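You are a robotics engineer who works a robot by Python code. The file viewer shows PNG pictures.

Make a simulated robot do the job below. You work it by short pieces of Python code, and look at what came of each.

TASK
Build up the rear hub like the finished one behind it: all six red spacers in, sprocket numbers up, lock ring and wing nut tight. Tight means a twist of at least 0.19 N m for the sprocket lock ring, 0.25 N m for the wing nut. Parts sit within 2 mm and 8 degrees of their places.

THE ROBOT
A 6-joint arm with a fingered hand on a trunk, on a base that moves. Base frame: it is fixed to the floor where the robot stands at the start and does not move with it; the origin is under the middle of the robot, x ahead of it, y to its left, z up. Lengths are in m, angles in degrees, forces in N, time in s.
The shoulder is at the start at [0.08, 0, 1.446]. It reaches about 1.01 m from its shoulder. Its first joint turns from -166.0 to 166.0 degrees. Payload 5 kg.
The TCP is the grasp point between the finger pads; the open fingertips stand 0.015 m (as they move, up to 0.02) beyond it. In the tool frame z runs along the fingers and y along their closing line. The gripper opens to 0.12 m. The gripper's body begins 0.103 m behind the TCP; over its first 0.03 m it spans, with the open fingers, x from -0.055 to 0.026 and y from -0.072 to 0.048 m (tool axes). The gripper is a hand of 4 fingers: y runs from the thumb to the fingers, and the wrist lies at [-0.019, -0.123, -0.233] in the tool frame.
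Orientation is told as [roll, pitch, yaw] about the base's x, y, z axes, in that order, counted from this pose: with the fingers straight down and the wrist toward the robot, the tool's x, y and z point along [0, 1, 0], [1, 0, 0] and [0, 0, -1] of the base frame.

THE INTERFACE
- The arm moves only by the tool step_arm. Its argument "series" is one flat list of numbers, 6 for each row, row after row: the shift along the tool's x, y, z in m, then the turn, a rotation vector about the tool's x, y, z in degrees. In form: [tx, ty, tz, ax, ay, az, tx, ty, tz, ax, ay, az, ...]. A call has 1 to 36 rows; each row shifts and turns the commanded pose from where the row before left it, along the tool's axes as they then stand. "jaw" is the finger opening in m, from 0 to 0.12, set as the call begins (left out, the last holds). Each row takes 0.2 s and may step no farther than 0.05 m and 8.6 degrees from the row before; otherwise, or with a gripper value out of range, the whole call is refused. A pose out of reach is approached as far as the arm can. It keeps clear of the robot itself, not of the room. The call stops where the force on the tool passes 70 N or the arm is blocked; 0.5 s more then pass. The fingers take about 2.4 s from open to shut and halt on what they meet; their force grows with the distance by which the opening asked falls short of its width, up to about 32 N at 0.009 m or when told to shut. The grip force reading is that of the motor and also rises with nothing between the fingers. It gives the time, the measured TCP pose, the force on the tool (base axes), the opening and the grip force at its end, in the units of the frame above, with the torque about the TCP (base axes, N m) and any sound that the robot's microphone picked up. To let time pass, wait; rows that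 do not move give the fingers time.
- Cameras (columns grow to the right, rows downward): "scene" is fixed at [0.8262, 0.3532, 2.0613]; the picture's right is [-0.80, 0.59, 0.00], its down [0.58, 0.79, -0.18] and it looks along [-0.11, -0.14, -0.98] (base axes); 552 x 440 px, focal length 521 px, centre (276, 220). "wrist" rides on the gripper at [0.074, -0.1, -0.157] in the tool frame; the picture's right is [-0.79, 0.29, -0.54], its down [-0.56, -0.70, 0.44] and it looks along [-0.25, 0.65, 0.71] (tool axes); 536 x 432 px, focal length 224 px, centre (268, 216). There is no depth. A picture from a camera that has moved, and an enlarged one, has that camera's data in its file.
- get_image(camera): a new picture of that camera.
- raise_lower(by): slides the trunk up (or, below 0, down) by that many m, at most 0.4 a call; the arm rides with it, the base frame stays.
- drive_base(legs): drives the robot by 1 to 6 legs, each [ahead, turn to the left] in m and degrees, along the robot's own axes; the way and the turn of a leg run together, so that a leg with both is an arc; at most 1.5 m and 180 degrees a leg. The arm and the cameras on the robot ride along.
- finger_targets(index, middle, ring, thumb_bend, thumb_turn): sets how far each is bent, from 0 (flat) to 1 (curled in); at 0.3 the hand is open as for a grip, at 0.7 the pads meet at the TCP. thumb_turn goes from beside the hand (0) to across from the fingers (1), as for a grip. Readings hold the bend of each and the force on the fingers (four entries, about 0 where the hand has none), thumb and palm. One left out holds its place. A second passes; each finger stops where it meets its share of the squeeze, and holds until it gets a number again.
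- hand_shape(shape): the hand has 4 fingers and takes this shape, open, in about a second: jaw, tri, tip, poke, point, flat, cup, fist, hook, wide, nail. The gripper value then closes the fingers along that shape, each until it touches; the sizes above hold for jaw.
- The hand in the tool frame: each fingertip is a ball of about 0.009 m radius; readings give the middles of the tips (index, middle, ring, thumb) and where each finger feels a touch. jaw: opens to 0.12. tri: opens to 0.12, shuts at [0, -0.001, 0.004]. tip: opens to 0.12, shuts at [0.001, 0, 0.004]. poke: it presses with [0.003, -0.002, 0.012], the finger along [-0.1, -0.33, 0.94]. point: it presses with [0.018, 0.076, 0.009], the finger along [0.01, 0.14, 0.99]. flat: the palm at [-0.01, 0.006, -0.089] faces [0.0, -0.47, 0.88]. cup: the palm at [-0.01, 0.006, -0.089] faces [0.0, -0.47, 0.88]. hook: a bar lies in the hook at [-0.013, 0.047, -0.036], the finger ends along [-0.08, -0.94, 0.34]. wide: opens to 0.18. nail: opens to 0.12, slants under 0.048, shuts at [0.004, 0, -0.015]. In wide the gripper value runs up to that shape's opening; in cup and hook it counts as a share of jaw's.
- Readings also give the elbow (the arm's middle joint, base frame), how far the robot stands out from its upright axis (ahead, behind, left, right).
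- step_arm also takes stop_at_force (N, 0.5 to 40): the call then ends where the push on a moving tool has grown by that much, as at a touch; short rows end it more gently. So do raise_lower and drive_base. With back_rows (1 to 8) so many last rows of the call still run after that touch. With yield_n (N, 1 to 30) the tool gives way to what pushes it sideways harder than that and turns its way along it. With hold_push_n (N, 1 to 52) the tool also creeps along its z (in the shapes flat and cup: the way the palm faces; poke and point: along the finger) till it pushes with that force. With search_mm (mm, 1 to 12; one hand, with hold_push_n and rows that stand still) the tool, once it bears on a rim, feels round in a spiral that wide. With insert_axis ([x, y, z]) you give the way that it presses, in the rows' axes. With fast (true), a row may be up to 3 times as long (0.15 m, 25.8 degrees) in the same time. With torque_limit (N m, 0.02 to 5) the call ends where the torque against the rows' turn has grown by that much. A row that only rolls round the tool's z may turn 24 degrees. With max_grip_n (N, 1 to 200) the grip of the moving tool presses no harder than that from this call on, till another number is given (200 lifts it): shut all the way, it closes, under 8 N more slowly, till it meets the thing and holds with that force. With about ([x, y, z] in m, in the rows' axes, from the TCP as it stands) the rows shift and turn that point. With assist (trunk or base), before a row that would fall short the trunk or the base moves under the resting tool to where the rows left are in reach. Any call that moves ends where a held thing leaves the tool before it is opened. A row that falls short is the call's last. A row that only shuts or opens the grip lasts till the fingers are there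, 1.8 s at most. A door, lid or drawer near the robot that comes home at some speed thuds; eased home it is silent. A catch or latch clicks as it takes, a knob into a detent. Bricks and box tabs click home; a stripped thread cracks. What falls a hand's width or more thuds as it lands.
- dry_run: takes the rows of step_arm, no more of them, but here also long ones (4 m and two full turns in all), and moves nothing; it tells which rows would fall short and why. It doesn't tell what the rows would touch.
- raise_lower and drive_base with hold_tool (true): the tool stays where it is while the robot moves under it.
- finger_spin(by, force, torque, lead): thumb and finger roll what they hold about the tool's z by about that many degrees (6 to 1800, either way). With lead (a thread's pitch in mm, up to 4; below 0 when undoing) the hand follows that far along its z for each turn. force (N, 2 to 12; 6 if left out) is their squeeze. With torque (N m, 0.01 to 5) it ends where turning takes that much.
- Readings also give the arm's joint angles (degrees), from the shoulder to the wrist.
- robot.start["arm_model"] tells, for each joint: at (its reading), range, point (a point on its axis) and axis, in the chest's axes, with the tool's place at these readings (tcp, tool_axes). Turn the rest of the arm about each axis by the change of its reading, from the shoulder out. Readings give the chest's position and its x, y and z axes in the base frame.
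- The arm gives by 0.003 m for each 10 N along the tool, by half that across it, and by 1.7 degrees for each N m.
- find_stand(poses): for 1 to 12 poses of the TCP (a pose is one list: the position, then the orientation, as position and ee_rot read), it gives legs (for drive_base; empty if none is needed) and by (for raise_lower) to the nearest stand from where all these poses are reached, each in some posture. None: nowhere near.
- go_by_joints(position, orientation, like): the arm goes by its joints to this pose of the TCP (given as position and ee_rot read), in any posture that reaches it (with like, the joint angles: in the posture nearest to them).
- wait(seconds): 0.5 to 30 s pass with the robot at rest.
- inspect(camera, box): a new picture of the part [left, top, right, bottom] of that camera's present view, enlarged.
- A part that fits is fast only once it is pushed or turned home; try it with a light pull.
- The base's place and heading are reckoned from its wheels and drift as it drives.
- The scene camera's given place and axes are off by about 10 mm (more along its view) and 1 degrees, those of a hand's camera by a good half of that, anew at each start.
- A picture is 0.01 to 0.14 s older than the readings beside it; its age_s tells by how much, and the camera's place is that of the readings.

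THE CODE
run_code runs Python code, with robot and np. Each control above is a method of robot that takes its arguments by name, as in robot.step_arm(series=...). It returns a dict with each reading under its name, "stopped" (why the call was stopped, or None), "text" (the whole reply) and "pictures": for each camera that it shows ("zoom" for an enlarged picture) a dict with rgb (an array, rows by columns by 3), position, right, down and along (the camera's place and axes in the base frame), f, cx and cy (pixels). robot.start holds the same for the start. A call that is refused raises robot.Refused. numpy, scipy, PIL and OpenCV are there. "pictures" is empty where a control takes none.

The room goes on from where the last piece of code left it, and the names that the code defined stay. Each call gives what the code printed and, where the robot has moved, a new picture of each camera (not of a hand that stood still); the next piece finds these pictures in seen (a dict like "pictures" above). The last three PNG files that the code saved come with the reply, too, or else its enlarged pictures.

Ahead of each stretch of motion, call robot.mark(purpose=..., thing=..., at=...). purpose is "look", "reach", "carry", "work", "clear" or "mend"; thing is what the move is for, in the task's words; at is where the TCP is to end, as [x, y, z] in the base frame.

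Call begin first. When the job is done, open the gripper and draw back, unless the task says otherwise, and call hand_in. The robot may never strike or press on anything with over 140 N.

Request:
begin()

```text
The code runs in /workdir/runs/start0.
clock: 0.0
position: [0.5955, -0.0055, 0.9778]
ee_rot: [0.0, 0.1, 0.1]
ft_force: [0.4, 0.1, -0.1]
ft_torque: [-0.01, 0.01, -0.01]
width: 0.1197
gripper_force: 0.1
shape: jaw
bend: [0.3, 0.3, 0.3, 0.3, 0.97]
finger forces: [0.0, 0.1, 0.0, 0.1, 0.1, 0.0]
fingertips: [[0.0078, 0.0685, 0.004], [-0.0133, 0.0685, 0.0047], [-0.0361, 0.0696, 0.0001], [0.0006, -0.0687, 0.0014]]
joint angles: [3.7, 7.6, 0.0, 117.3, 2.2, -88.0, -3.0]
elbow: [0.1678, -0.0059, 1.0492]
trunk travel left (down, up): [-0.725, 0.115]
robot x, y, heading: [0.0004, 0.0015, -0.0]
stands out: [0.687, 0.296, 0.338, 0.338]
chest position: [-0.0005, -0.0001, 1.4446]
chest axes: [[1.0, 0.0, -0.0001], [0.0, 1.0, 0.0], [0.0001, 0.0, 1.0]]
at 0 s; pictures: scene, wrist
```

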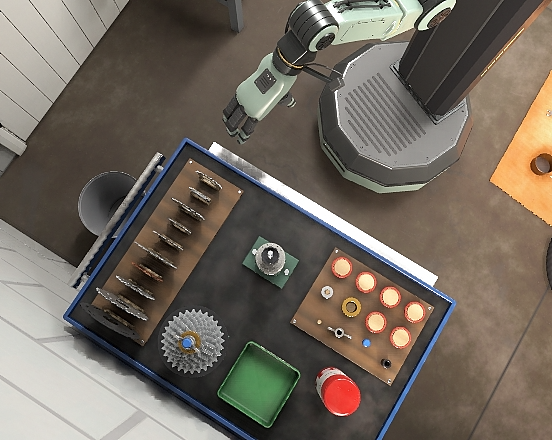

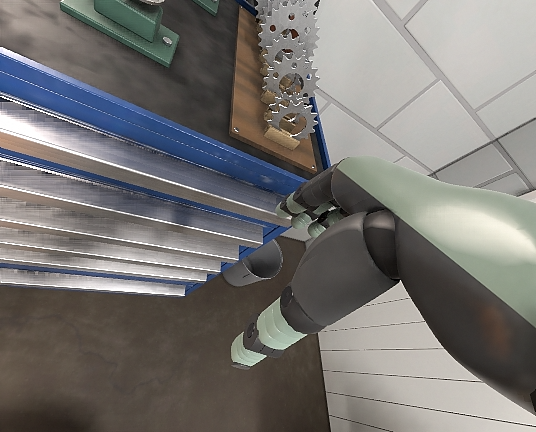

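```python
import json
print({k:(v if k not in('pictures','text') else None) for k,v in robot.start.items()})
for c,p in robot.start['pictures'].items(): print(c,{k:v for k,v in p.items() if k!='rgb'})
from PIL import Image
def zoom(cam,box,name):
    r=robot.inspect(camera=cam,box=box)
    p=r['pictures']['zoom']
    Image.fromarray(p['rgb']).save(name)
    print(name,p['rgb'].shape,{k:v for k,v in p.items() if k!='rgb'})
    return p
z1=zoom('scene',[285,240,440,395],'z1.png')
z2=zoom('scene',[230,220,310,300],'z2.png')
z3=zoom('scene',[150,300,235,385],'z3.png')
```

```text
{'stopped': None, 'text': None, 'clock': 0.0, 'position': [0.5955, -0.0055, 0.9778], 'ee_rot': [0.0, 0.1, 0.1], 'ft_force': [0.4, 0.1, -0.1], 'ft_torque': [-0.01, 0.01, -0.01], 'width': 0.1197, 'gripper_force': 0.1, 'shape': 'jaw', 'bend': [0.3, 0.3, 0.3, 0.3, 0.97], 'finger forces': [0.0, 0.1, 0.0, 0.1, 0.1, 0.0], 'fingertips': [[0.0078, 0.0685, 0.004], [-0.0133, 0.0685, 0.0047], [-0.0361, 0.0696, 0.0001], [0.0006, -0.0687, 0.0014]], 'joint angles': [3.7, 7.6, 0.0, 117.3, 2.2, -88.0, -3.0], 'elbow': [0.1678, -0.0059, 1.0492], 'trunk travel left (down, up)': [-0.725, 0.115], 'robot x, y, heading': [0.0004, 0.0015, -0.0], 'stands out': [0.687, 0.296, 0.338, 0.338], 'chest position': [-0.0005, -0.0001, 1.4446], 'chest axes': [[1.0, 0.0, -0.0001], [0.0, 1.0, 0.0], [0.0001, 0.0, 1.0]], 'pictures': None, 'arm_model': {'at': [3.65, 7.65, 0.0, 117.32, 2.19, -88.03, -2.99], 'range': [[-164.0, 164.0], [-66.0, 124.0], [0.0, 0.0], [2.0, 147.0], [-164.0, 164.0], [-115.0, 115.0], [-172.0, 172.0]], 'point': [[0.0799, 0.0, 0.1051], [0.0799, 0.0, 0.0001], [0.0961, -0.001, -0.121], [0.1723, -0.0059, -0.3983], [0.2834, -0.013, -0.3676], [0.4724, -0.0251, -0.2352], [0.5145, -0.0251, -0.2911]], 'axis': [[0.0001, 0.0,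 -1.0], [-0.0637, -0.998, 0.0], [0.0, 0.0, 0.0], [-0.0637, -0.998, 0.0], [0.8178, -0.0522, 0.5732], [-0.0418, -0.9986, -0.0314], [0.6018, -0.0001, -0.7986]], 'slides': [False, False, False, False, False, False, False], 'tcp': [0.5953, -0.0056, -0.4682], 'tool_axes': [[0.0001, 1.0, 0.0], [1.0, -0.0001, 0.0], [0.0, 0.0, -1.0]]}}
scene {'position': array([0.8262, 0.3532, 2.0613]), 'right': array([-0.8049,  0.5935,  0.    ]), 'down': array([ 0.584,  0.792, -0.178]), 'along': array([-0.1057, -0.1433, -0.984 ]), 'f': 520.9, 'cx': 276.0, 'cy': 220.0, 'age_s': 0.116}
wrist {'position': array([0.497 , 0.0684, 1.1349]), 'right': array([ 0.2896, -0.7896,  0.5409]), 'down': array([-0.699 , -0.5605, -0.4439]), 'along': array([ 0.6537, -0.2495, -0.7144]), 'f': 224.0, 'cx': 268.0, 'cy': 216.0, 'age_s': 0.044}
z1.png (440, 552, 3) {'position': array([0.8262, 0.3532, 2.0613]), 'right': array([-0.8049,  0.5935,  0.    ]), 'down': array([ 0.584,  0.792, -0.178]), 'along': array([-0.1057, -0.1433, -0.984 ]), 'f': 1478.7, 'cx': 30.5, 'cy': -56.8, 'age_s': 0.116}
z2.png (440, 552, 3) {'position': array([0.8262, 0.3532, 2.0613]), 'right': array([-0.8049,  0.5935,  0.    ]), 'down': array([ 0.584,  0.792, -0.178]), 'along': array([-0.1057, -0.1433, -0.984 ]), 'f': 2865.0, 'cx': 309.0, 'cy': 0.0, 'age_s': 0.116}
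z3.png (440, 552, 3) {'position': array([0.8262, 0.3532, 2.0613]), 'right': array([-0.8049,  0.5935,  0.    ]), 'down': array([ 0.584,  0.792, -0.178]), 'along': array([-0.1057, -0.1433, -0.984 ]), 'f': 2696.5, 'cx': 708.2, 'cy': -414.1, 'age_s': 0.116}
at 0 s; pictures: z1.png, z2.png, z3.png
```

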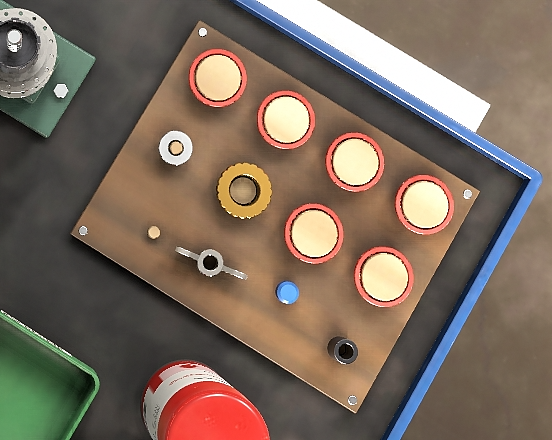

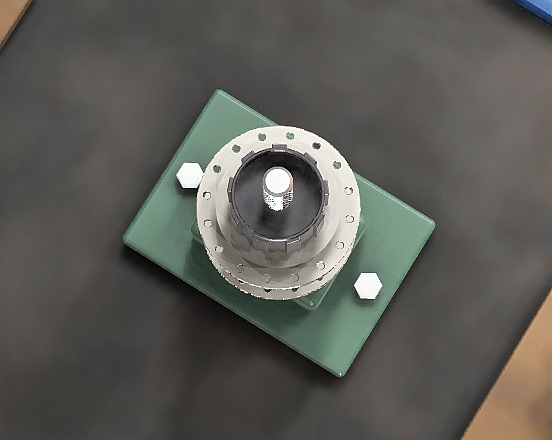

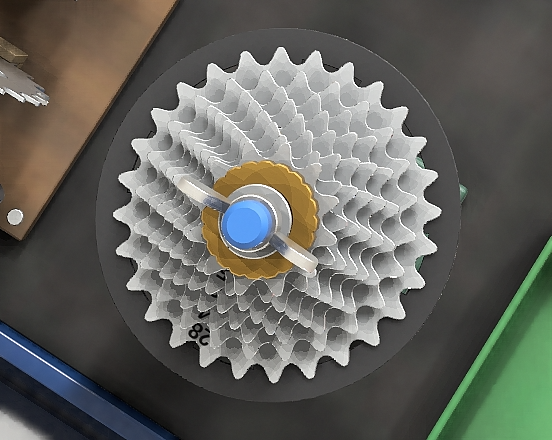

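```python
z4=zoom('scene',[150,155,250,255],'z4.png')
z5=zoom('scene',[80,245,180,350],'z5.png')
z6=zoom('wrist',[220,0,350,170],'z6.png')
```

```text
z4.png (440, 552, 3) {'position': array([0.8262, 0.3532, 2.0613]), 'right': array([-0.8049,  0.5935,  0.    ]), 'down': array([ 0.584,  0.792, -0.178]), 'along': array([-0.1057, -0.1433, -0.984 ]), 'f': 2292.0, 'cx': 610.4, 'cy': 286.0, 'age_s': 0.116}
z5.png (440, 552, 3) {'position': array([0.8262, 0.3532, 2.0613]), 'right': array([-0.8049,  0.5935,  0.    ]), 'down': array([ 0.584,  0.792, -0.178]), 'along': array([-0.1057, -0.1433, -0.984 ]), 'f': 2182.9, 'cx': 887.8, 'cy': -104.8, 'age_s': 0.116}
z6.png (432, 536, 3) {'position': array([0.497 , 0.0684, 1.1349]), 'right': array([ 0.2896, -0.7896,  0.5409]), 'down': array([-0.699 , -0.5605, -0.4439]), 'along': array([ 0.6537, -0.2495, -0.7144]), 'f': 569.2, 'cx': 224.8, 'cy': 548.9, 'age_s': 0.044}
at 0 s; pictures: z4.png, z5.png, z6.png
```

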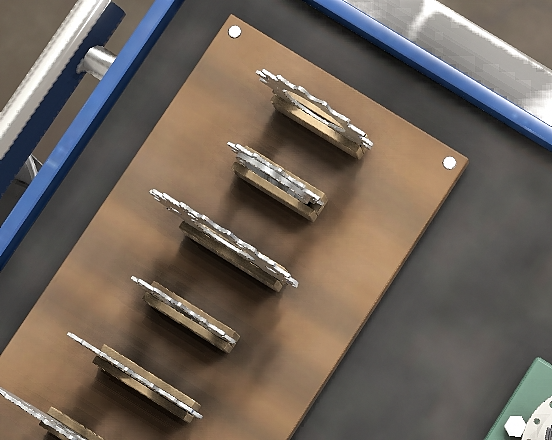

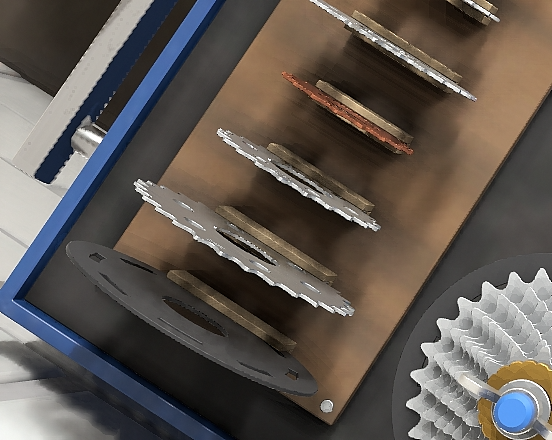

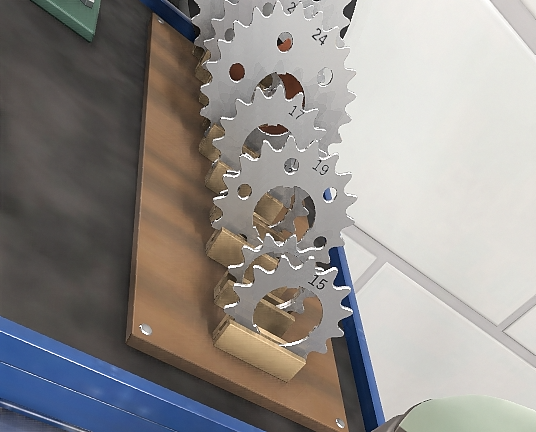

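```python
def zoom(cam,box,name,up=2):
    r=robot.inspect(camera=cam,box=box)
    p=r['pictures']['zoom']
    im=Image.fromarray(p['rgb'])
    if up!=1: im=im.resize((im.width*up,im.height*up),Image.LANCZOS)
    im.save(name)
    return p
z7=zoom('scene',[160,310,225,375],'z7.png')
z8=zoom('scene',[248,238,292,282],'z8.png')
z9=zoom('wrist',[50,0,230,80],'z9.png')
```

```text
at 0 s; pictures: z7.png, z8.png, z9.png
```

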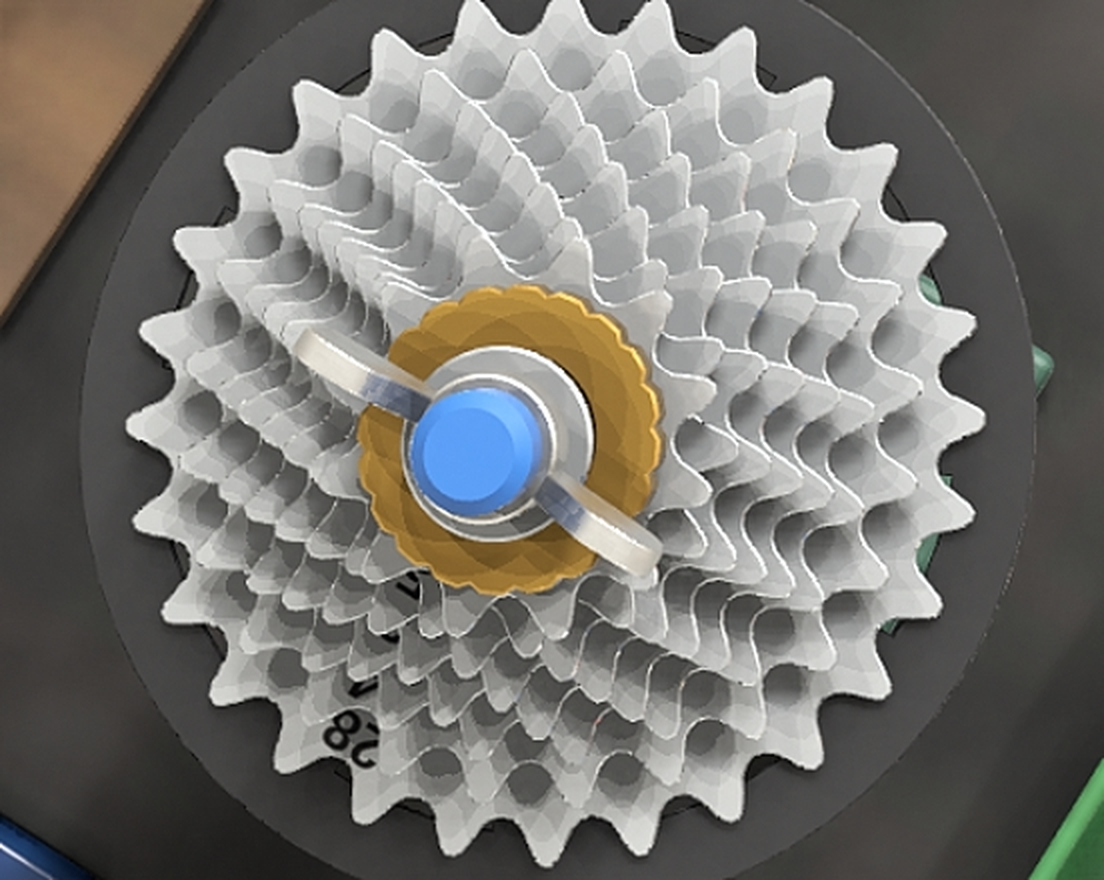

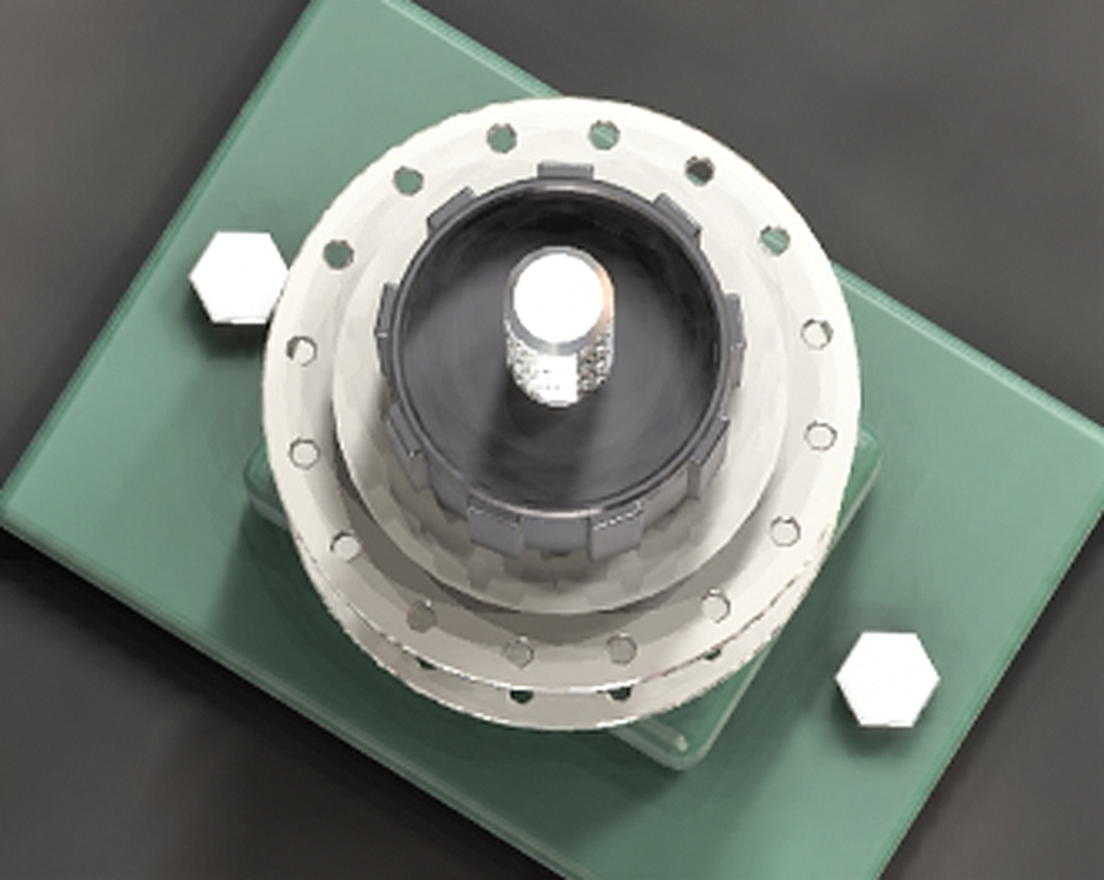

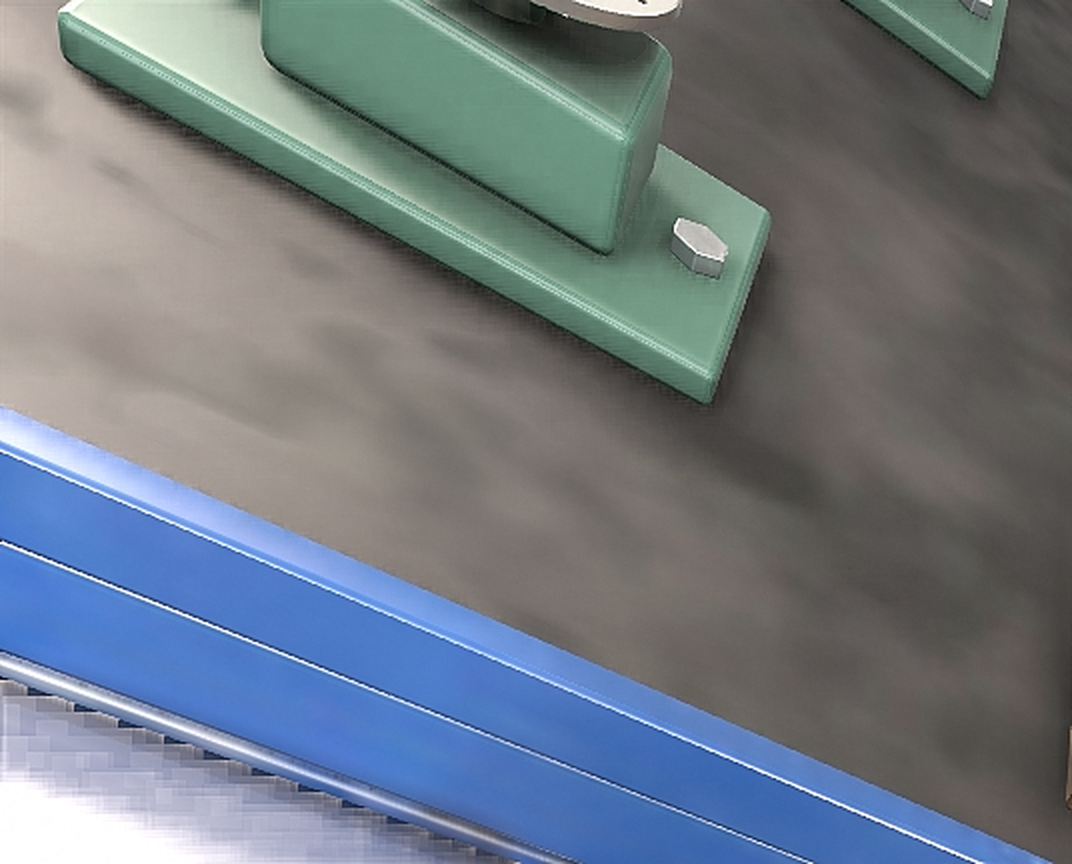

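```python
def ray(p,u,v):
    d=np.array(p['along'])+np.array(p['right'])*(u-p['cx'])/p['f']+np.array(p['down'])*(v-p['cy'])/p['f']
    return np.array(p['position']),d/np.linalg.norm(d)
def tri(*rs):
    A=np.zeros((3,3));b=np.zeros(3)
    for o,d in rs:
        M=np.eye(3)-np.outer(d,d);A+=M;b+=M@o
    X=np.linalg.solve(A,b)
    return X,[float(np.linalg.norm(np.cross(X-o,d))) for o,d in rs]
def onz(p,u,v,z):
    o,d=ray(p,u,v);return o+d*(z-o[2])/d[2]
def proj(p,X):
    d=np.array(X)-p['position'];z=d@p['along']
    return np.array([p['cx']+p['f']*(d@p['right'])/z,p['cy']+p['f']*(d@p['down'])/z])
np.set_printoptions(precision=4,suppress=True)
print(tri(ray(z4,449,162),ray(z6,145,329)))
print(tri(ray(z4,234,32),ray(z6,340,424)))
print('bolt',tri(ray(z8,238/2,277/2),ray(z9,699/2,238/2)))
a=zoom('wrist',[255,75,335,155],'a.png')
b=zoom('wrist',[255,0,335,80],'b.png')
c=zoom('scene',[80,270,160,350],'c.png')
```

```text
(array([0.7364, 0.0931, 0.9658]), [0.0037817177880386257, 0.003781717788038599])
(array([ 0.7824, -0.023 ,  0.9668]), [0.0030999847813417635, 0.0030999847813417314])
bolt (array([0.7876, 0.2194, 0.9691]), [0.0028538385684700926, 0.0028538385684700423])
at 0 s; pictures: a.png, b.png, c.png
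```

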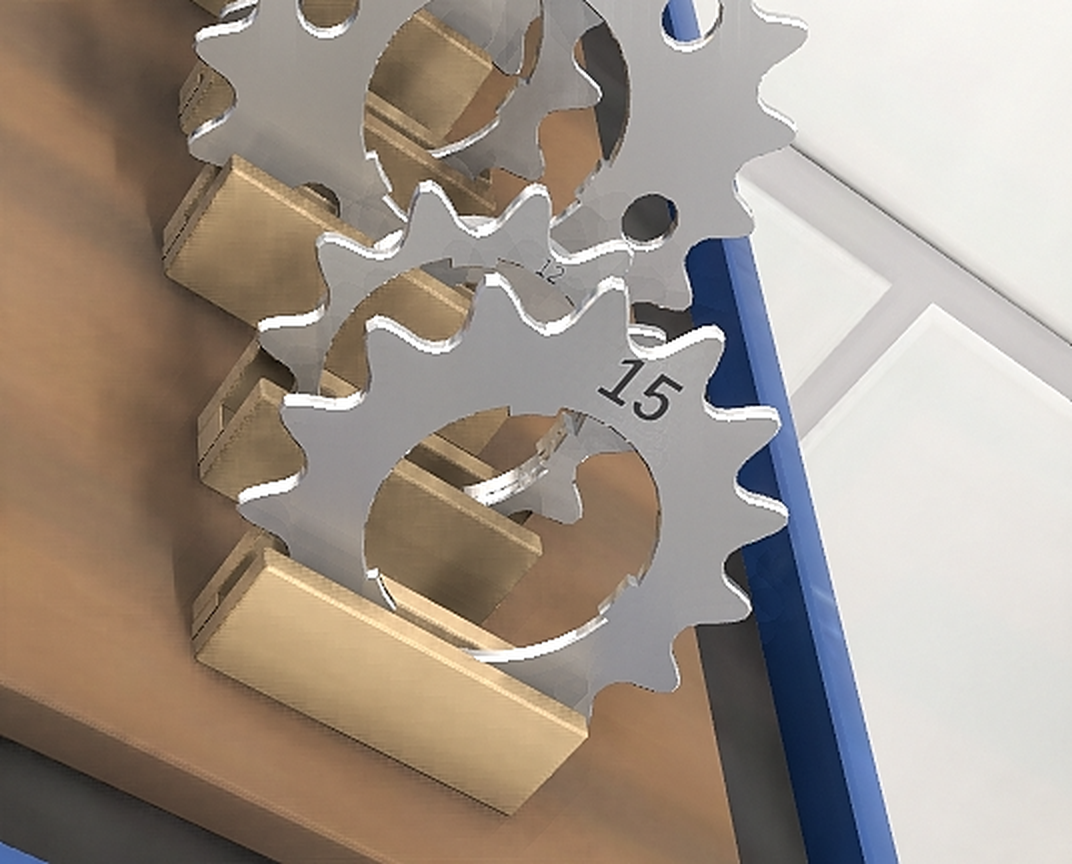

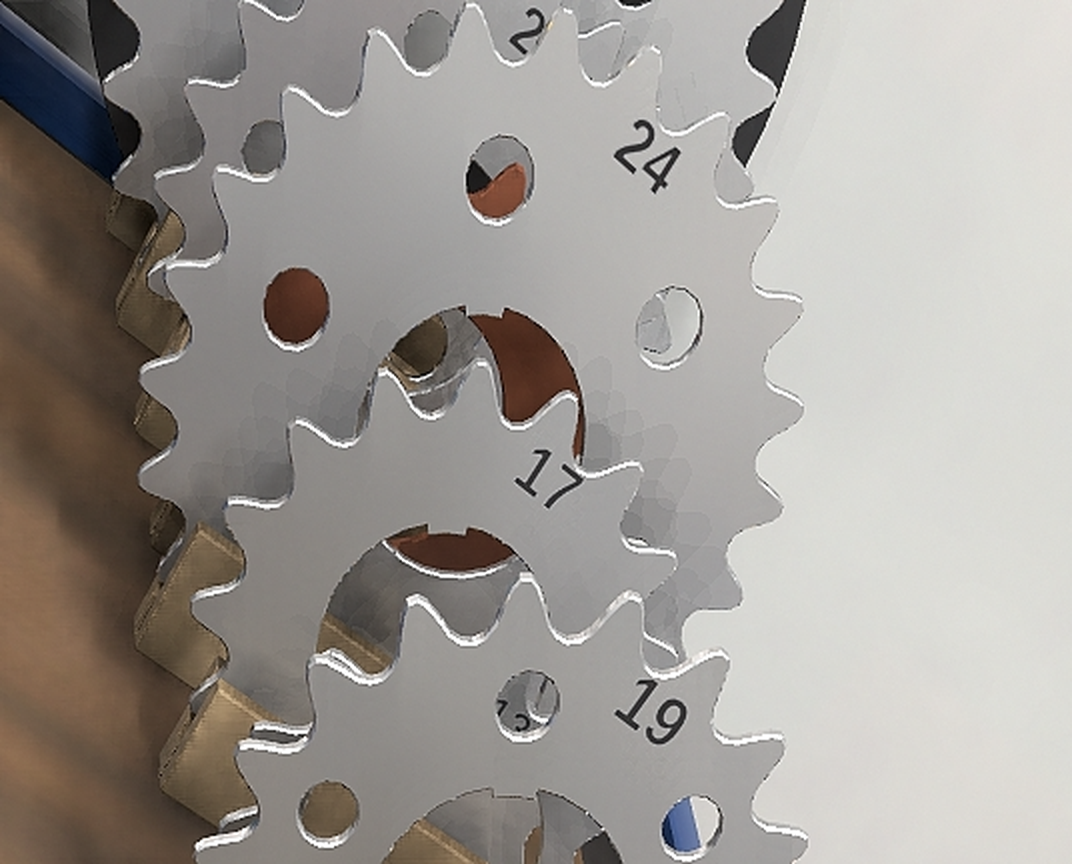

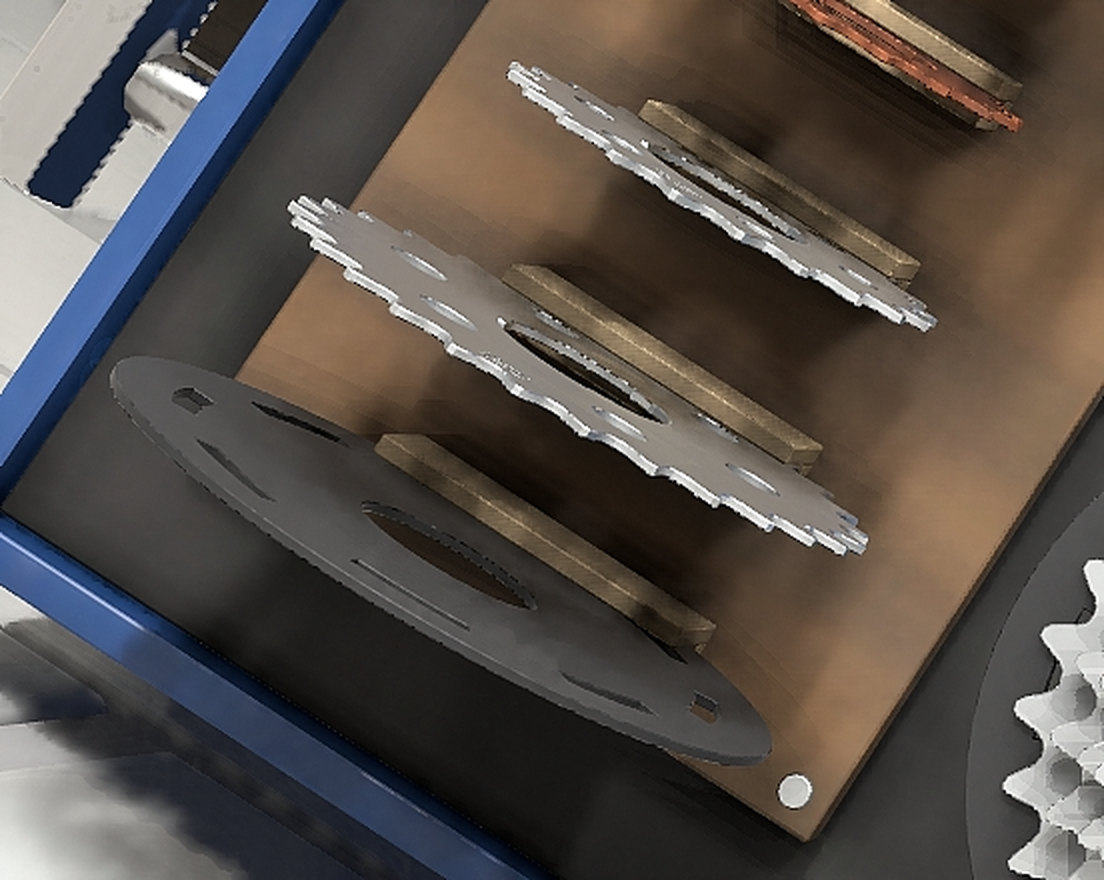

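```python
import time
S0=robot.start['pictures']['scene']
zt=0.966
for n,(p,u,v) in dict(rack_nl=(z4,449,162),rack_nr=(z4,234,32),rack_fl=(z5,327,406),b1=(z1,203,32),b2=(z1,467,194),b3=(z1,352,400),b4=(z1,83,231)).items():
    print(n,onz(p,u,v,zt))
for n,(u,v) in dict(c_nr=(187,138),c_nl=(456,301),c_fr=(64,318)).items(): print(n,onz(S0,u,v,0.965))
print('hub bolts',onz(z2,189,175,.969),onz(z2,368,286,.969))
a=zoom('scene',[305,270,375,340],'a.png')
b=zoom('scene',[345,315,405,375],'b.png')
c=zoom('scene',[215,30,345,150],'c.png')
```

```text
rack_nl [0.7356 0.097  0.966 ]
rack_nr [ 0.7828 -0.02    0.966 ]
rack_fl [1.0801 0.2353 0.966 ]
b1 [0.645 0.324 0.966]
b2 [0.5624 0.5327 0.966 ]
b3 [0.7205 0.5961 0.966 ]
b4 [0.804  0.3875 0.966 ]
c_nr [ 0.7573 -0.0704  0.965 ]
c_nl [0.5087 0.5536 0.965 ]
c_fr [1.1837 0.0991 0.965 ]
hub bolts [0.7863 0.2217 0.969 ] [0.7564 0.2965 0.969 ]
at 0 s; pictures: a.png, b.png, c.png
```

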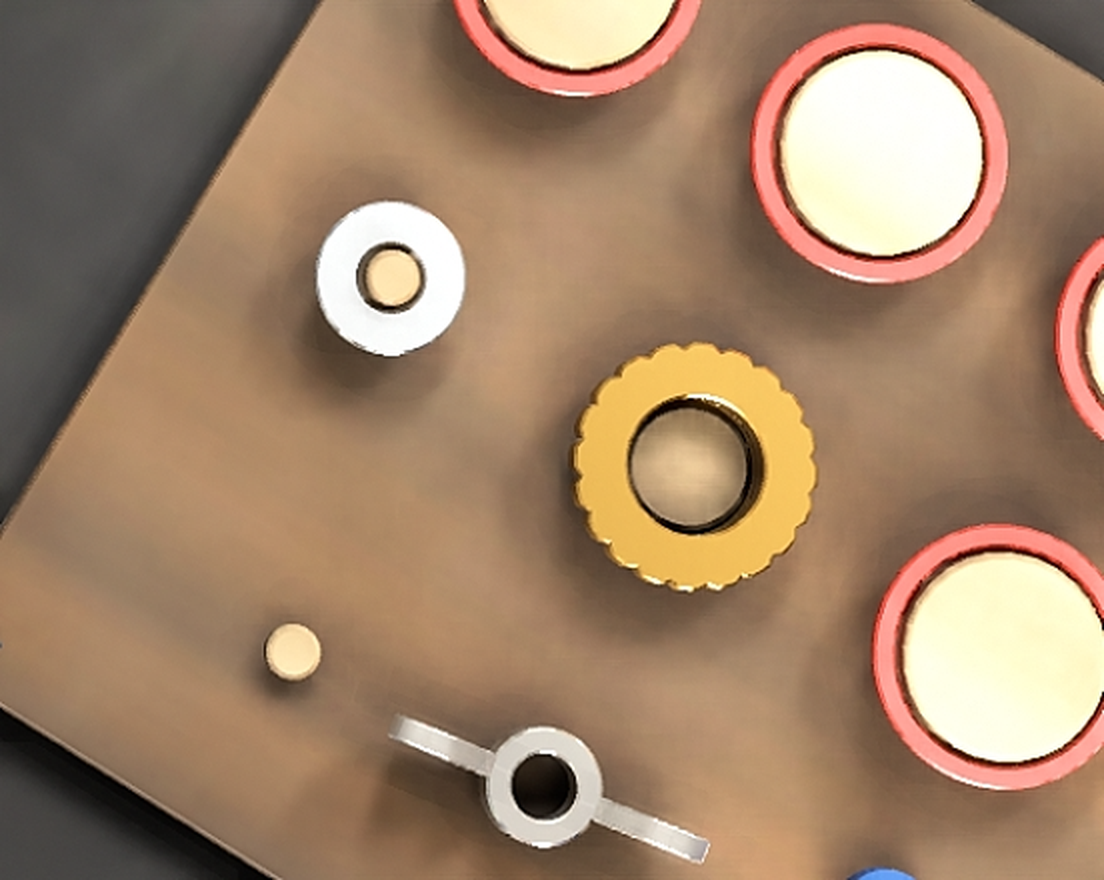

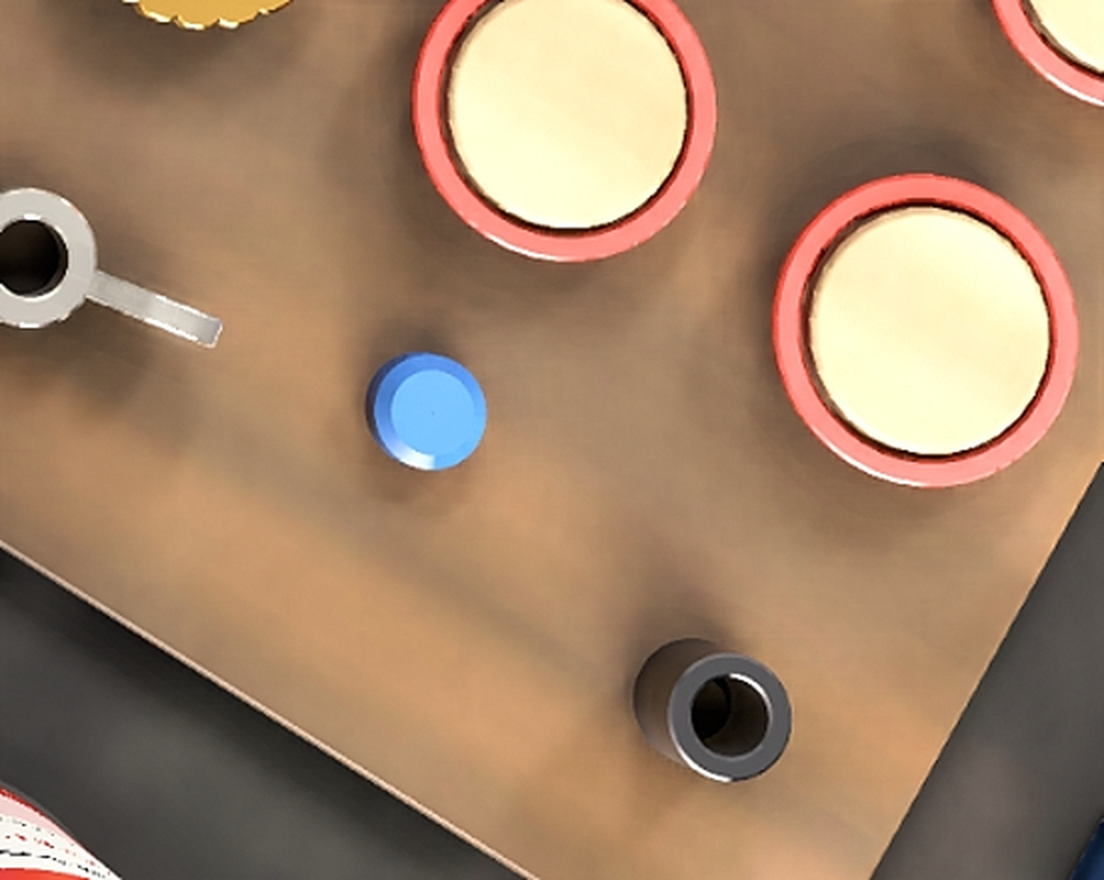

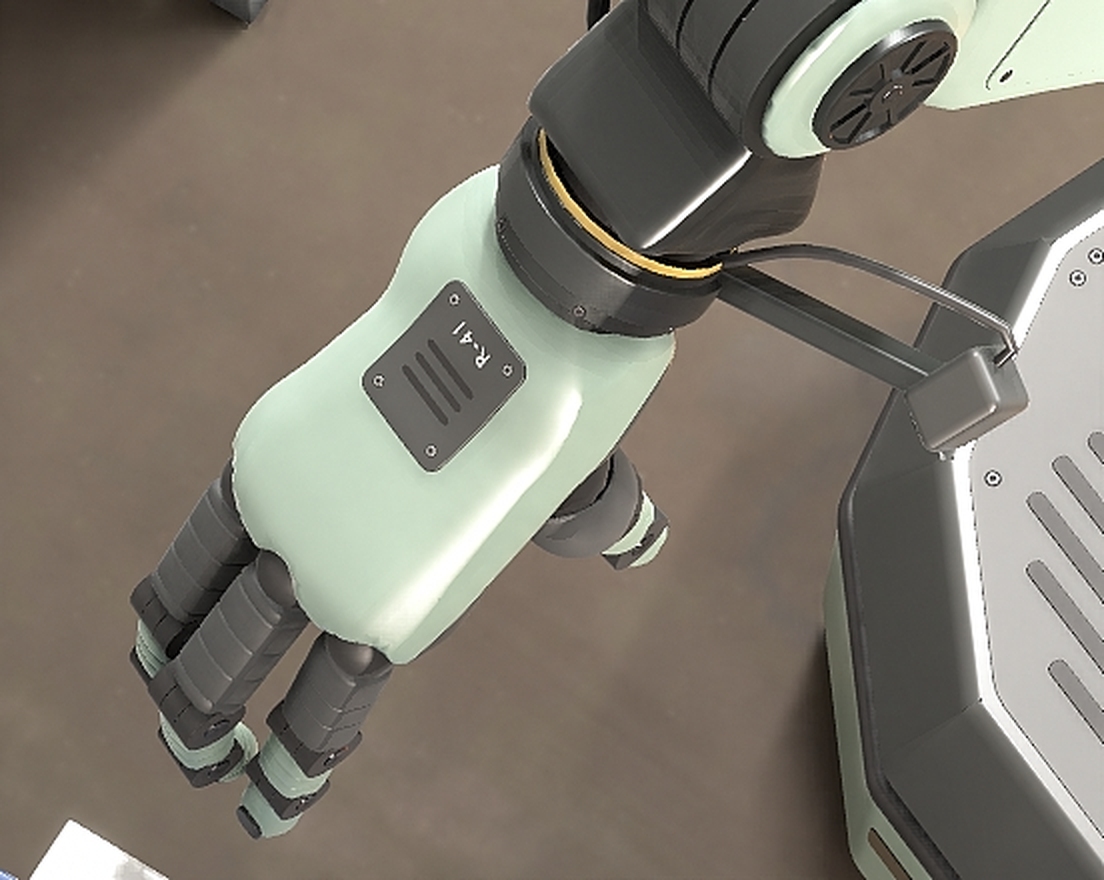

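```python
from scipy.spatial.transform import Rotation as Rot
from scipy.optimize import least_squares
AM=robot.start['arm_model']
JI=[0,1,3,4,5,6]
q0=np.array(AM['at'])[JI];JP=np.array(AM['point'])[JI];JA=np.array(AM['axis'])[JI];JA/=np.linalg.norm(JA,axis=1)[:,None]
JR=np.array(AM['range'])[JI]
T0=np.eye(4);T0[:3,:3]=np.array(AM['tool_axes']).T;T0[:3,3]=AM['tcp']
R0=np.array([[0,1,0],[1,0,0],[0,0,-1.]]).T
def rv(a,deg): return Rot.from_rotvec(np.array(a,float)/np.linalg.norm(a)*np.radians(deg)).as_matrix()
def mk(R,p):
    T=np.eye(4);T[:3,:3]=R;T[:3,3]=p;return T
def fk(q,pts=False):
    T=np.eye(4);P=[];A=[]
    for i in range(6):
        P.append(T[:3,:3]@JP[i]+T[:3,3]);A.append(T[:3,:3]@JA[i])
        R=rv(JA[i],q[i]-q0[i]);T=T@mk(R,JP[i]-R@JP[i])
    return (T@T0,np.array(P),np.array(A)) if pts else T@T0
def ik(T,qs,it=40):
    q=np.array(qs,float)
    for k in range(it):
        F,P,A=fk(q,True)
        e=np.r_[T[:3,3]-F[:3,3],0.3*Rot.from_matrix(T[:3,:3]@F[:3,:3].T).as_rotvec()]
        if np.linalg.norm(e)<1e-5:break
        J=np.r_[np.cross(A,F[:3,3]-P).T,0.3*A.T]
        dq=np.degrees(J.T@np.linalg.solve(J@J.T+1e-5*np.eye(6),e))
        m=np.abs(dq).max()
        q+=dq*min(1,25/m)
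    return q,np.linalg.norm(e)
def rpy2R(e): return Rot.from_euler('xyz',e,degrees=True).as_matrix()@R0
def R2rpy(R): return Rot.from_matrix(R@R0.T).as_euler('xyz',degrees=True)
TH=21.87
RC=rv([0,0,1],TH);HUB=np.array([0.7714,0.2591,0])
def c2b(p): return RC@np.array(p,float)+HUB
def b2c(p): return RC.T@(np.array(p,float)-HUB)
def chest(x,y,h,z): return mk(rv([0,0,1],h),[x,y,z])
def RB(alpha):  # pickup, cart frame: fingers right, thumb left
    a=np.radians(alpha);z=np.array([np.sin(a),0,-np.cos(a)]);y=np.array([0,-1.,0]);return np.c_[np.cross(y,z),y,z]
def RA(alpha):
    a=np.radians(alpha);z=np.array([np.sin(a),0,-np.cos(a)]);y=np.array([0,1.,0]);return np.c_[np.cross(y,z),y,z]
def marg(q): return np.min(np.minimum(q-JR[:,0],JR[:,1]-q))
for bx,by,hd,cz in [(0.18,0,0,1.445),(0.18,0,0,1.55),(0.25,0,0,1.445),(0.25,0,0,1.55)]:
    C=np.linalg.inv(chest(bx,by,hd,cz));print('stand',bx,by,b2c([bx,by,0]),cz)
    def t(n,R,p):
        q,e=ik(C@mk(RC@R,c2b(p)),q0);print('  ',n,q.round(0),round(e,4),round(marg(q)))
    t('B guard',RB(45),[0.25,-0.2,1.04]);t('B 15',RB(45),[-0.08,-0.2,1.0])
    t('A guard',RA(45),[0.25,-0.2,1.04]);t('A 15',RA(45),[-0.08,-0.2,1.0])
    for yaw in (120,160,200): t('B place %d'%yaw,rv([0,0,1],yaw)@rv([0,1,0],90)@RB(45),[0,0,1.05])
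    for yaw in (-120,-160): t('A place %d'%yaw,rv([0,0,1],yaw)@rv([0,1,0],90)@RA(45),[0,0,1.05])
    t('down hub',R0,[0,0,1.05]);t('down hub hi',R0,[0,0,1.16]);t('down sp',R0,[-0.06,0.28,0.98]);t('down sl',R0,[0.06,0.3,0.98])
```

```text
stand 0.18 0 [-0.6454 -0.0202  0.    ] 1.445
   B guard [-19.  42.  58. -41. -61. 111.] 0.0 54
   B 15 [-17.  -7. 123. -35. -72.  98.] 0.0 24
   A guard [   0.   56.   36.   52.  -73. -134.] 0.007 34
   A 15 [  17.   11.  107.   57. -102. -123.] 0.0 13
   B place 120 [-39.  11. 117. -25. -77. -35.] 0.0 30
   B place 160 [-20.   8. 120.  24. -78. -82.] 0.0 27
   B place 200 [  -8.   21.  102.   56. -101. -117.] 0.0 14
   A place -120 [-15.   5. 119.  17. -71.  42.] 0.0 28
   A place -160 [-38.   5. 119. -35. -79.  94.] 0.0 28
   down hub [-26.  20. 114.  -2. -97.   3.] 0.0 18
   down hub hi [ -26.   31.  118.   -3. -113.    2.] 0.0 2
   down sp [-61.  21.  99. -22. -89.  33.] 0.0 26
   down sl [-55.  36.  73. -20. -77.  32.] 0.0 38
stand 0.18 0 [-0.6454 -0.0202  0.    ] 1.55
   B guard [-19.  45.  34. -52. -47. 129.] 0.0 32
   B 15 [-17.  -9. 107. -41. -58. 110.] 0.0 40
   A guard [   0.   56.   22.   54.  -64. -146.] 0.0516 20
   A 15 [  17.    8.   93.   55.  -93. -137.] 0.0 22
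   B place 120 [-39.   5. 105. -28. -62. -26.] 0.0 42
   B place 160 [-20.   2. 108.  27. -62. -90.] 0.0 39
   B place 200 [  -8.   16.   91.   55.  -92. -130.] 0.0 23
   A place -120 [-15.   0. 106.  20. -54.  35.] 0.0 41
   A place -160 [-38.   0. 106. -38. -65. 105.] 0.0 41
   down hub [-26.  13. 104.  -2. -80.   4.] 0.0 35
   down hub hi [-26.  21. 114.  -2. -98.   3.] 0.0 17
   down sp [-61.  17.  86. -23. -74.  39.] 0.0 41
   down sl [-55.  35.  57. -22. -62.  38.] 0.0 53
stand 0.25 0 [-0.5804 -0.0462  0.    ] 1.445
   B guard [-22.  31.  78. -40. -69. 106.] 0.0 46
   B 15 [-22. -16. 131. -39. -74. 102.] 0.0 16
   A guard [   0.   45.   58.   51.  -80. -126.] 0.0 35
   A 15 [  20.    3.  118.   59. -106. -123.] 0.0 9
   B place 120 [-46.   4. 125. -30. -82. -31.] 0.0 22
   B place 160 [-24.  -0. 130.  21. -78. -78.] 0.0 17
   B place 200 [  -9.   12.  115.   56. -103. -113.] 0.0 12
   A place -120 [-19.  -4. 129.  14. -71.  45.] 0.0 18
   A place -160 [-46.  -2. 127. -40. -84.  98.] 0.0 20
   down hub [ -30.   13.  125.   -5. -101.    6.] 0.0 14
   down hub hi [ -30.   26.  130.   -6. -119.    4.] 0.0 -4
   down sp [-68.  17. 105. -26. -94.  38.] 0.0 21
   down sl [-61.  31.  82. -22. -83.  35.] 0.0 32
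stand 0.25 0 [-0.5804 -0.0462  0.    ] 1.55
   B guard [-22.  30.  62. -46. -57. 119.] 0.0 53
   B 15 [-22. -19. 115. -44. -60. 116.] 0.0 32
   A guard [   0.   46.   37.   56.  -69. -142.] 0.0 30
   A 15 [  20.   -1.  104.   56.  -96. -138.] 0.0 19
   B place 120 [-46.  -2. 113. -33. -66. -21.] 0.0 34
   B place 160 [-24.  -7. 118.  23. -60. -86.] 0.0 29
   B place 200 [  -9.    6.  103.   54.  -93. -127.] 0.0 22
   A place -120 [-19.  -9. 116.  17. -53.  39.] 0.0 31
   A place -160 [-46.  -7. 114. -43. -70. 111.] 0.0 33
   down hub [-30.   5. 115.  -5. -83.   7.] 0.0 32
   down hub hi [ -30.   14.  125.   -5. -102.    6.] 0.0 13
   down sp [-68.  13.  92. -26. -79.  45.] 0.0 36
   down sl [-61.  28.  69. -24. -68.  42.] 0.0 47
at 0 s; pictures: none, as the robot has not moved
```

```python
import pickle
ST={'r':robot.start}
LOG=[]
def cur():
    r=ST['r'];return mk(rpy2R(r['ee_rot']),r['position'])
def curq(): return np.array(ST['r']['joint angles'])[JI]
def curC():
    r=ST['r'];return mk(np.array(r['chest axes']).T,r['chest position'])
def keep(r,show=True):
    ST['r']=r
    LOG.append({k:v for k,v in r.items() if k not in('pictures',)})
    if show:
        print('t',r['clock'],'pos',r['position'],'cart',b2c(r['position']).round(4),'rot',r['ee_rot'],'F',r['ft_force'],'T',r['ft_torque'],'w',r['width'],'ff',r['finger forces'],'STOP' if r['stopped'] else '',r['stopped'] or '')
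        for l in r['text'].split('\n'):
            if any(w in l.lower() for w in('sound','heard','click','thud','crack','short','slip','search','felt','roll')): print('   >',l)
    return r
def lerpT(A,B,s):
    w=Rot.from_matrix(A[:3,:3].T@B[:3,:3]).as_rotvec()
    return mk(A[:3,:3]@Rot.from_rotvec(w*s).as_matrix(),A[:3,3]*(1-s)+B[:3,3]*s)
def dist(A,B):
    return np.linalg.norm(A[:3,3]-B[:3,3]),np.degrees(Rot.from_matrix(A[:3,:3].T@B[:3,:3]).magnitude())
def dense(W,blend=0.04,n=30):
    out=[W[0]];prev=W[0]
    for i in range(1,len(W)):
        if i<len(W)-1 and blend>0:
            d1=max(dist(W[i-1],W[i])[0],1e-6);d2=max(dist(W[i],W[i+1])[0],1e-6)
            a=lerpT(W[i],W[i-1],min(0.5,blend/d1));b=lerpT(W[i],W[i+1],min(0.5,blend/d2))
            out+=[lerpT(prev,a,s) for s in np.linspace(0,1,n)[1:]]
            out+=[lerpT(lerpT(a,W[i],s),lerpT(W[i],b,s),s) for s in np.linspace(0,1,n)[1:]]
            prev=b
        else:
            out+=[lerpT(prev,W[i],s) for s in np.linspace(0,1,n)[1:]];prev=W[i]
    return out
def sample(D,step=0.04,ang=7.5,ease=True):
    ds=[max(d/step,a/ang,1e-9) for d,a in (dist(D[i],D[i+1]) for i in range(len(D)-1))]
    S=np.r_[0,np.cumsum(ds)];L=S[-1]
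    if ease:
        N=max(1,int(np.ceil(L)))
        while True:
            v=np.minimum(1,np.minimum(np.arange(1,N+1)*0.4,np.arange(N,0,-1)*0.34))
            if v.sum()>=L:break
            N+=1
    else: N=max(1,int(np.ceil(L-1e-6)));v=np.ones(N)
    s=np.cumsum(v)/v.sum()*L;out=[]
    for x in s:
        i=min(np.searchsorted(S,x,side='left'),len(D)-1);i=max(i,1)
        out.append(lerpT(D[i-1],D[i],min(1,(x-S[i-1])/(S[i]-S[i-1]))))
    return out
def rows(P,T=None):
    T=cur() if T is None else T;out=[]
    for Q in P:
        d=np.linalg.inv(T)@Q
        out+=list(d[:3,3])+list(np.degrees(Rot.from_matrix(d[:3,:3]).as_rotvec()));T=Q
    return [float(round(x,6)) for x in out]
def check(P,C=None,q=None,verbose=True):
    C=np.linalg.inv(curC() if C is None else C);q=curq() if q is None else q;m=999;em=0;dq=0
    for Q in P:
        q2,e=ik(C@Q,q);m=min(m,marg(q2));em=max(em,e);dq=max(dq,np.abs(q2-q).max());q=q2
    if verbose: print('rows',len(P),'margin',round(m),'err',round(em,4),'maxdq',round(dq,1),'end q',q.round(0))
    return m,em
def go(W,step=0.04,ang=7.5,blend=0.04,ease=True,pad=0,show=True,**kw):
    if isinstance(W,np.ndarray): W=[W]
    P=sample(dense([cur()]+W,blend),step,ang,ease)
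    m,e=check(P,verbose=False)
    assert m>1 and e<1e-3,('unreachable',m,e)
    P=P+[P[-1]]*pad
    ser=rows(P)
    while len(ser)>216:
        r=keep(robot.step_arm(series=ser[:216],**kw),False);ser=ser[216:]
        if r['stopped']: return keep(r)
    return keep(robot.step_arm(series=ser,**kw),show)
def CT(R,p): return mk(RC@R,c2b(p))
w0=robot.start['pictures']['wrist']
CAM=np.linalg.inv(cur())@mk(np.c_[w0['right'],w0['down'],w0['along']],w0['position']);print(CAM)
def camat(T):
    C=T@CAM;return dict(position=C[:3,3],right=C[:3,0],down=C[:3,1],along=C[:3,2],f=224.,cx=268,cy=216)
KP=dict(hub=[0,0,1.05],model=[0.21,-0.04,1.08],r0=[-0.08,-0.2,1.0],r9=[0.25,-0.2,1.04],sp1=[-0.06,0.13,0.97],sl=[0.06,0.3,0.97])
Tpre=CT(RB(45),[0.20,-0.2,1.16]);Ts=mk(R0,[0.80,0.03,1.2])
for s in (0,0.3,0.6,1):
    T=lerpT(Ts,Tpre,s);print(s,b2c((T@CAM)[:3,3]),{k:proj(camat(T),c2b(v)).round(0).tolist() for k,v in KP.items()})
print('model',b2c(onz(z3,276,217,1.02)))
```

```text
[[-0.7901 -0.5593 -0.2506  0.0741]
 [ 0.2873 -0.6992  0.6545 -0.0986]
 [-0.5414  0.4451  0.7133 -0.1569]
 [ 0.      0.      0.      1.    ]]
0 [-0.1228 -0.1178  1.3569] {'hub': [2.0, 217.0], 'model': [116.0, 93.0], 'r0': [179.0, 318.0], 'r9': [213.0, 139.0], 'sp1': [-226.0, 280.0], 'sl': [-473.0, 95.0]}
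0.3 [-0.0423 -0.1118  1.3467] {'hub': [-40.0, 444.0], 'model': [45.0, 199.0], 'r0': [233.0, 416.0], 'r9': [177.0, 193.0], 'sp1': [-383.0, 747.0], 'sl': [-1199.0, 766.0]}
0.6 [ 0.0373 -0.1069  1.3368] {'hub': [88.0, 772.0], 'model': [39.0, 349.0], 'r0': [361.0, 478.0], 'r9': [180.0, 256.0], 'sp1': [-283.0, 1810.0], 'sl': [-11293.0, 14407.0]}
1 [ 0.1414 -0.1014  1.3233] {'hub': [730.0, 1056.0], 'model': [208.0, 534.0], 'r0': [578.0, 404.0], 'r9': [250.0, 310.0], 'sp1': [2033.0, 4301.0], 'sl': [159.0, -2270.0]}
model [ 0.2166 -0.0436  1.02  ]
at 0 s; pictures: none, as the robot has not moved
```

```python
T1=CT(rv([0,1,0],-30)@R0,[-0.08,-0.10,1.15])
print({k:proj(camat(T1),c2b(v)).round(0).tolist() for k,v in KP.items()})
robot.mark(purpose='reach',thing='spoke guard disc',at=[float(x) for x in T1[:3,3]])
keep(robot.raise_lower(by=0.09))
T1b=T1.copy();T1b[0,3]-=0.22
go(T1b)
r=keep(robot.drive_base(legs=[[0.22,0]]))
print(r['text'])
```

```text
{'hub': [153.0, 240.0], 'model': [223.0, 192.0], 'r0': [259.0, 393.0], 'r9': [271.0, 237.0], 'sp1': [-45.0, 257.0], 'sl': [-78.0, 133.0]}
t 1.6 pos [0.5956, -0.0067, 1.0672] cart [-0.2622 -0.1812  1.0672] rot [0.0, 0.1, 0.1] F [-0.7, 0.2, 0.4] T [0.0, 0.0, 0.04] w 0.1196 ff [0.0, 0.0, 0.0, 0.0, 0.0, 0.0]  
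t 3.3 pos [0.5125, 0.1374, 1.1519] cart [-0.2856 -0.0165  1.1519] rot [-0.4, -30.0, 22.0] F [0.3, -0.5, 0.2] T [0.06, 0.03, 0.0] w 0.1196 ff [0.1, 0.0, 0.1, 0.0, 0.0, 0.0]  
t 5.5 pos [0.7345, 0.1357, 1.149] cart [-0.0802 -0.1008  1.149 ] rot [-0.1, -29.9, 21.8] F [0.0, 0.6, 0.5] T [0.0, 0.0, 0.02] w 0.1196 ff [0.0, 0.0, 0.0, 0.0, 0.0, 0.1]  
clock: 5.5
position: [0.7345, 0.1357, 1.149]
ee_rot: [-0.1, -29.9, 21.8]
ft_force: [0.0, 0.6, 0.5]
ft_torque: [0.0, 0.0, 0.02]
width: 0.1196
gripper_force: 0.0
shape: jaw
bend: [0.3, 0.3, 0.3, 0.3, 0.97]
finger forces: [0.0, 0.0, 0.0, 0.0, 0.0, 0.1]
fingertips: [[0.0078, 0.0685, 0.004], [-0.0133, 0.0685, 0.0047], [-0.0361, 0.0696, 0.0001], [0.0006, -0.0687, 0.0014]]
joint angles: [-9.1, -14.8, 0.0, 139.0, 13.6, -58.5, -12.4]
elbow: [0.2356, -0.0116, 1.1335]
trunk travel left (down, up): [-0.815, 0.025]
robot x, y, heading: [0.2239, 0.0005, -0.1]
stands out: [0.597, 0.296, 0.338, 0.338]
chest position: [0.223, 0.0009, 1.5357]
chest axes: [[1.0, -0.0029, -0.0011], [0.0029, 1.0, 0.0], [0.0011, 0.0, 1.0]]
at 6 s; pictures: scene, wrist
```

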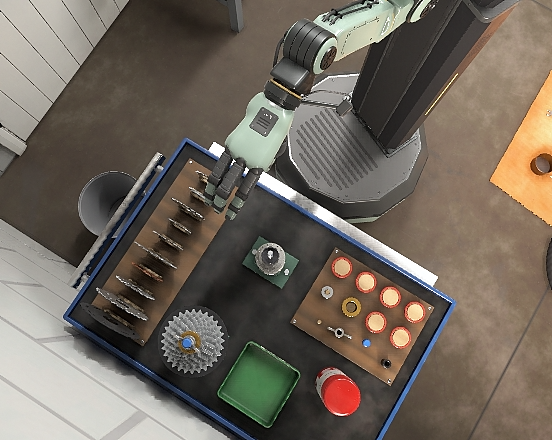

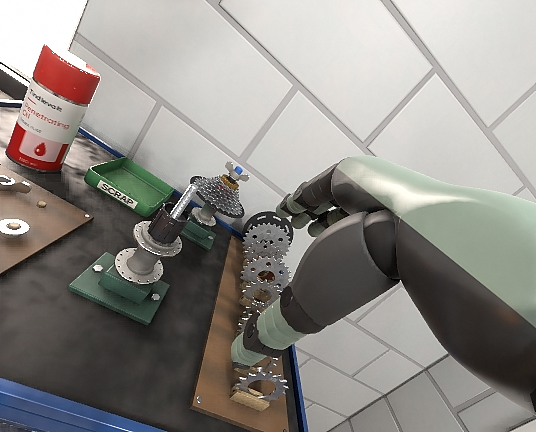

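```python
PICS={}
def zoom(cam,box,name,up=2,save=True):
    r=robot.inspect(camera=cam,box=[int(round(b)) for b in box])
    p=dict(r['pictures']['zoom']);p['cam']=cam;p['T']=cur()
    PICS[name]=p
    if save:
        im=Image.fromarray(p['rgb'])
        if up!=1: im=im.resize((im.width*up,im.height*up),Image.LANCZOS)
        im.save(name+'.png')
    return p
for n,p in dict(z1=z1,z2=z2,z3=z3,z4=z4,z5=z5,z7=z7,z8=z8).items(): p['cam']='scene';PICS[n]=p
zoom('wrist',[185,155,260,230],'v1_model');zoom('wrist',[135,178,210,253],'v1_hub');zoom('wrist',[60,220,180,330],'v1_base');
```

```text
at 6 s; pictures: v1_model.png, v1_hub.png, v1_base.png
```

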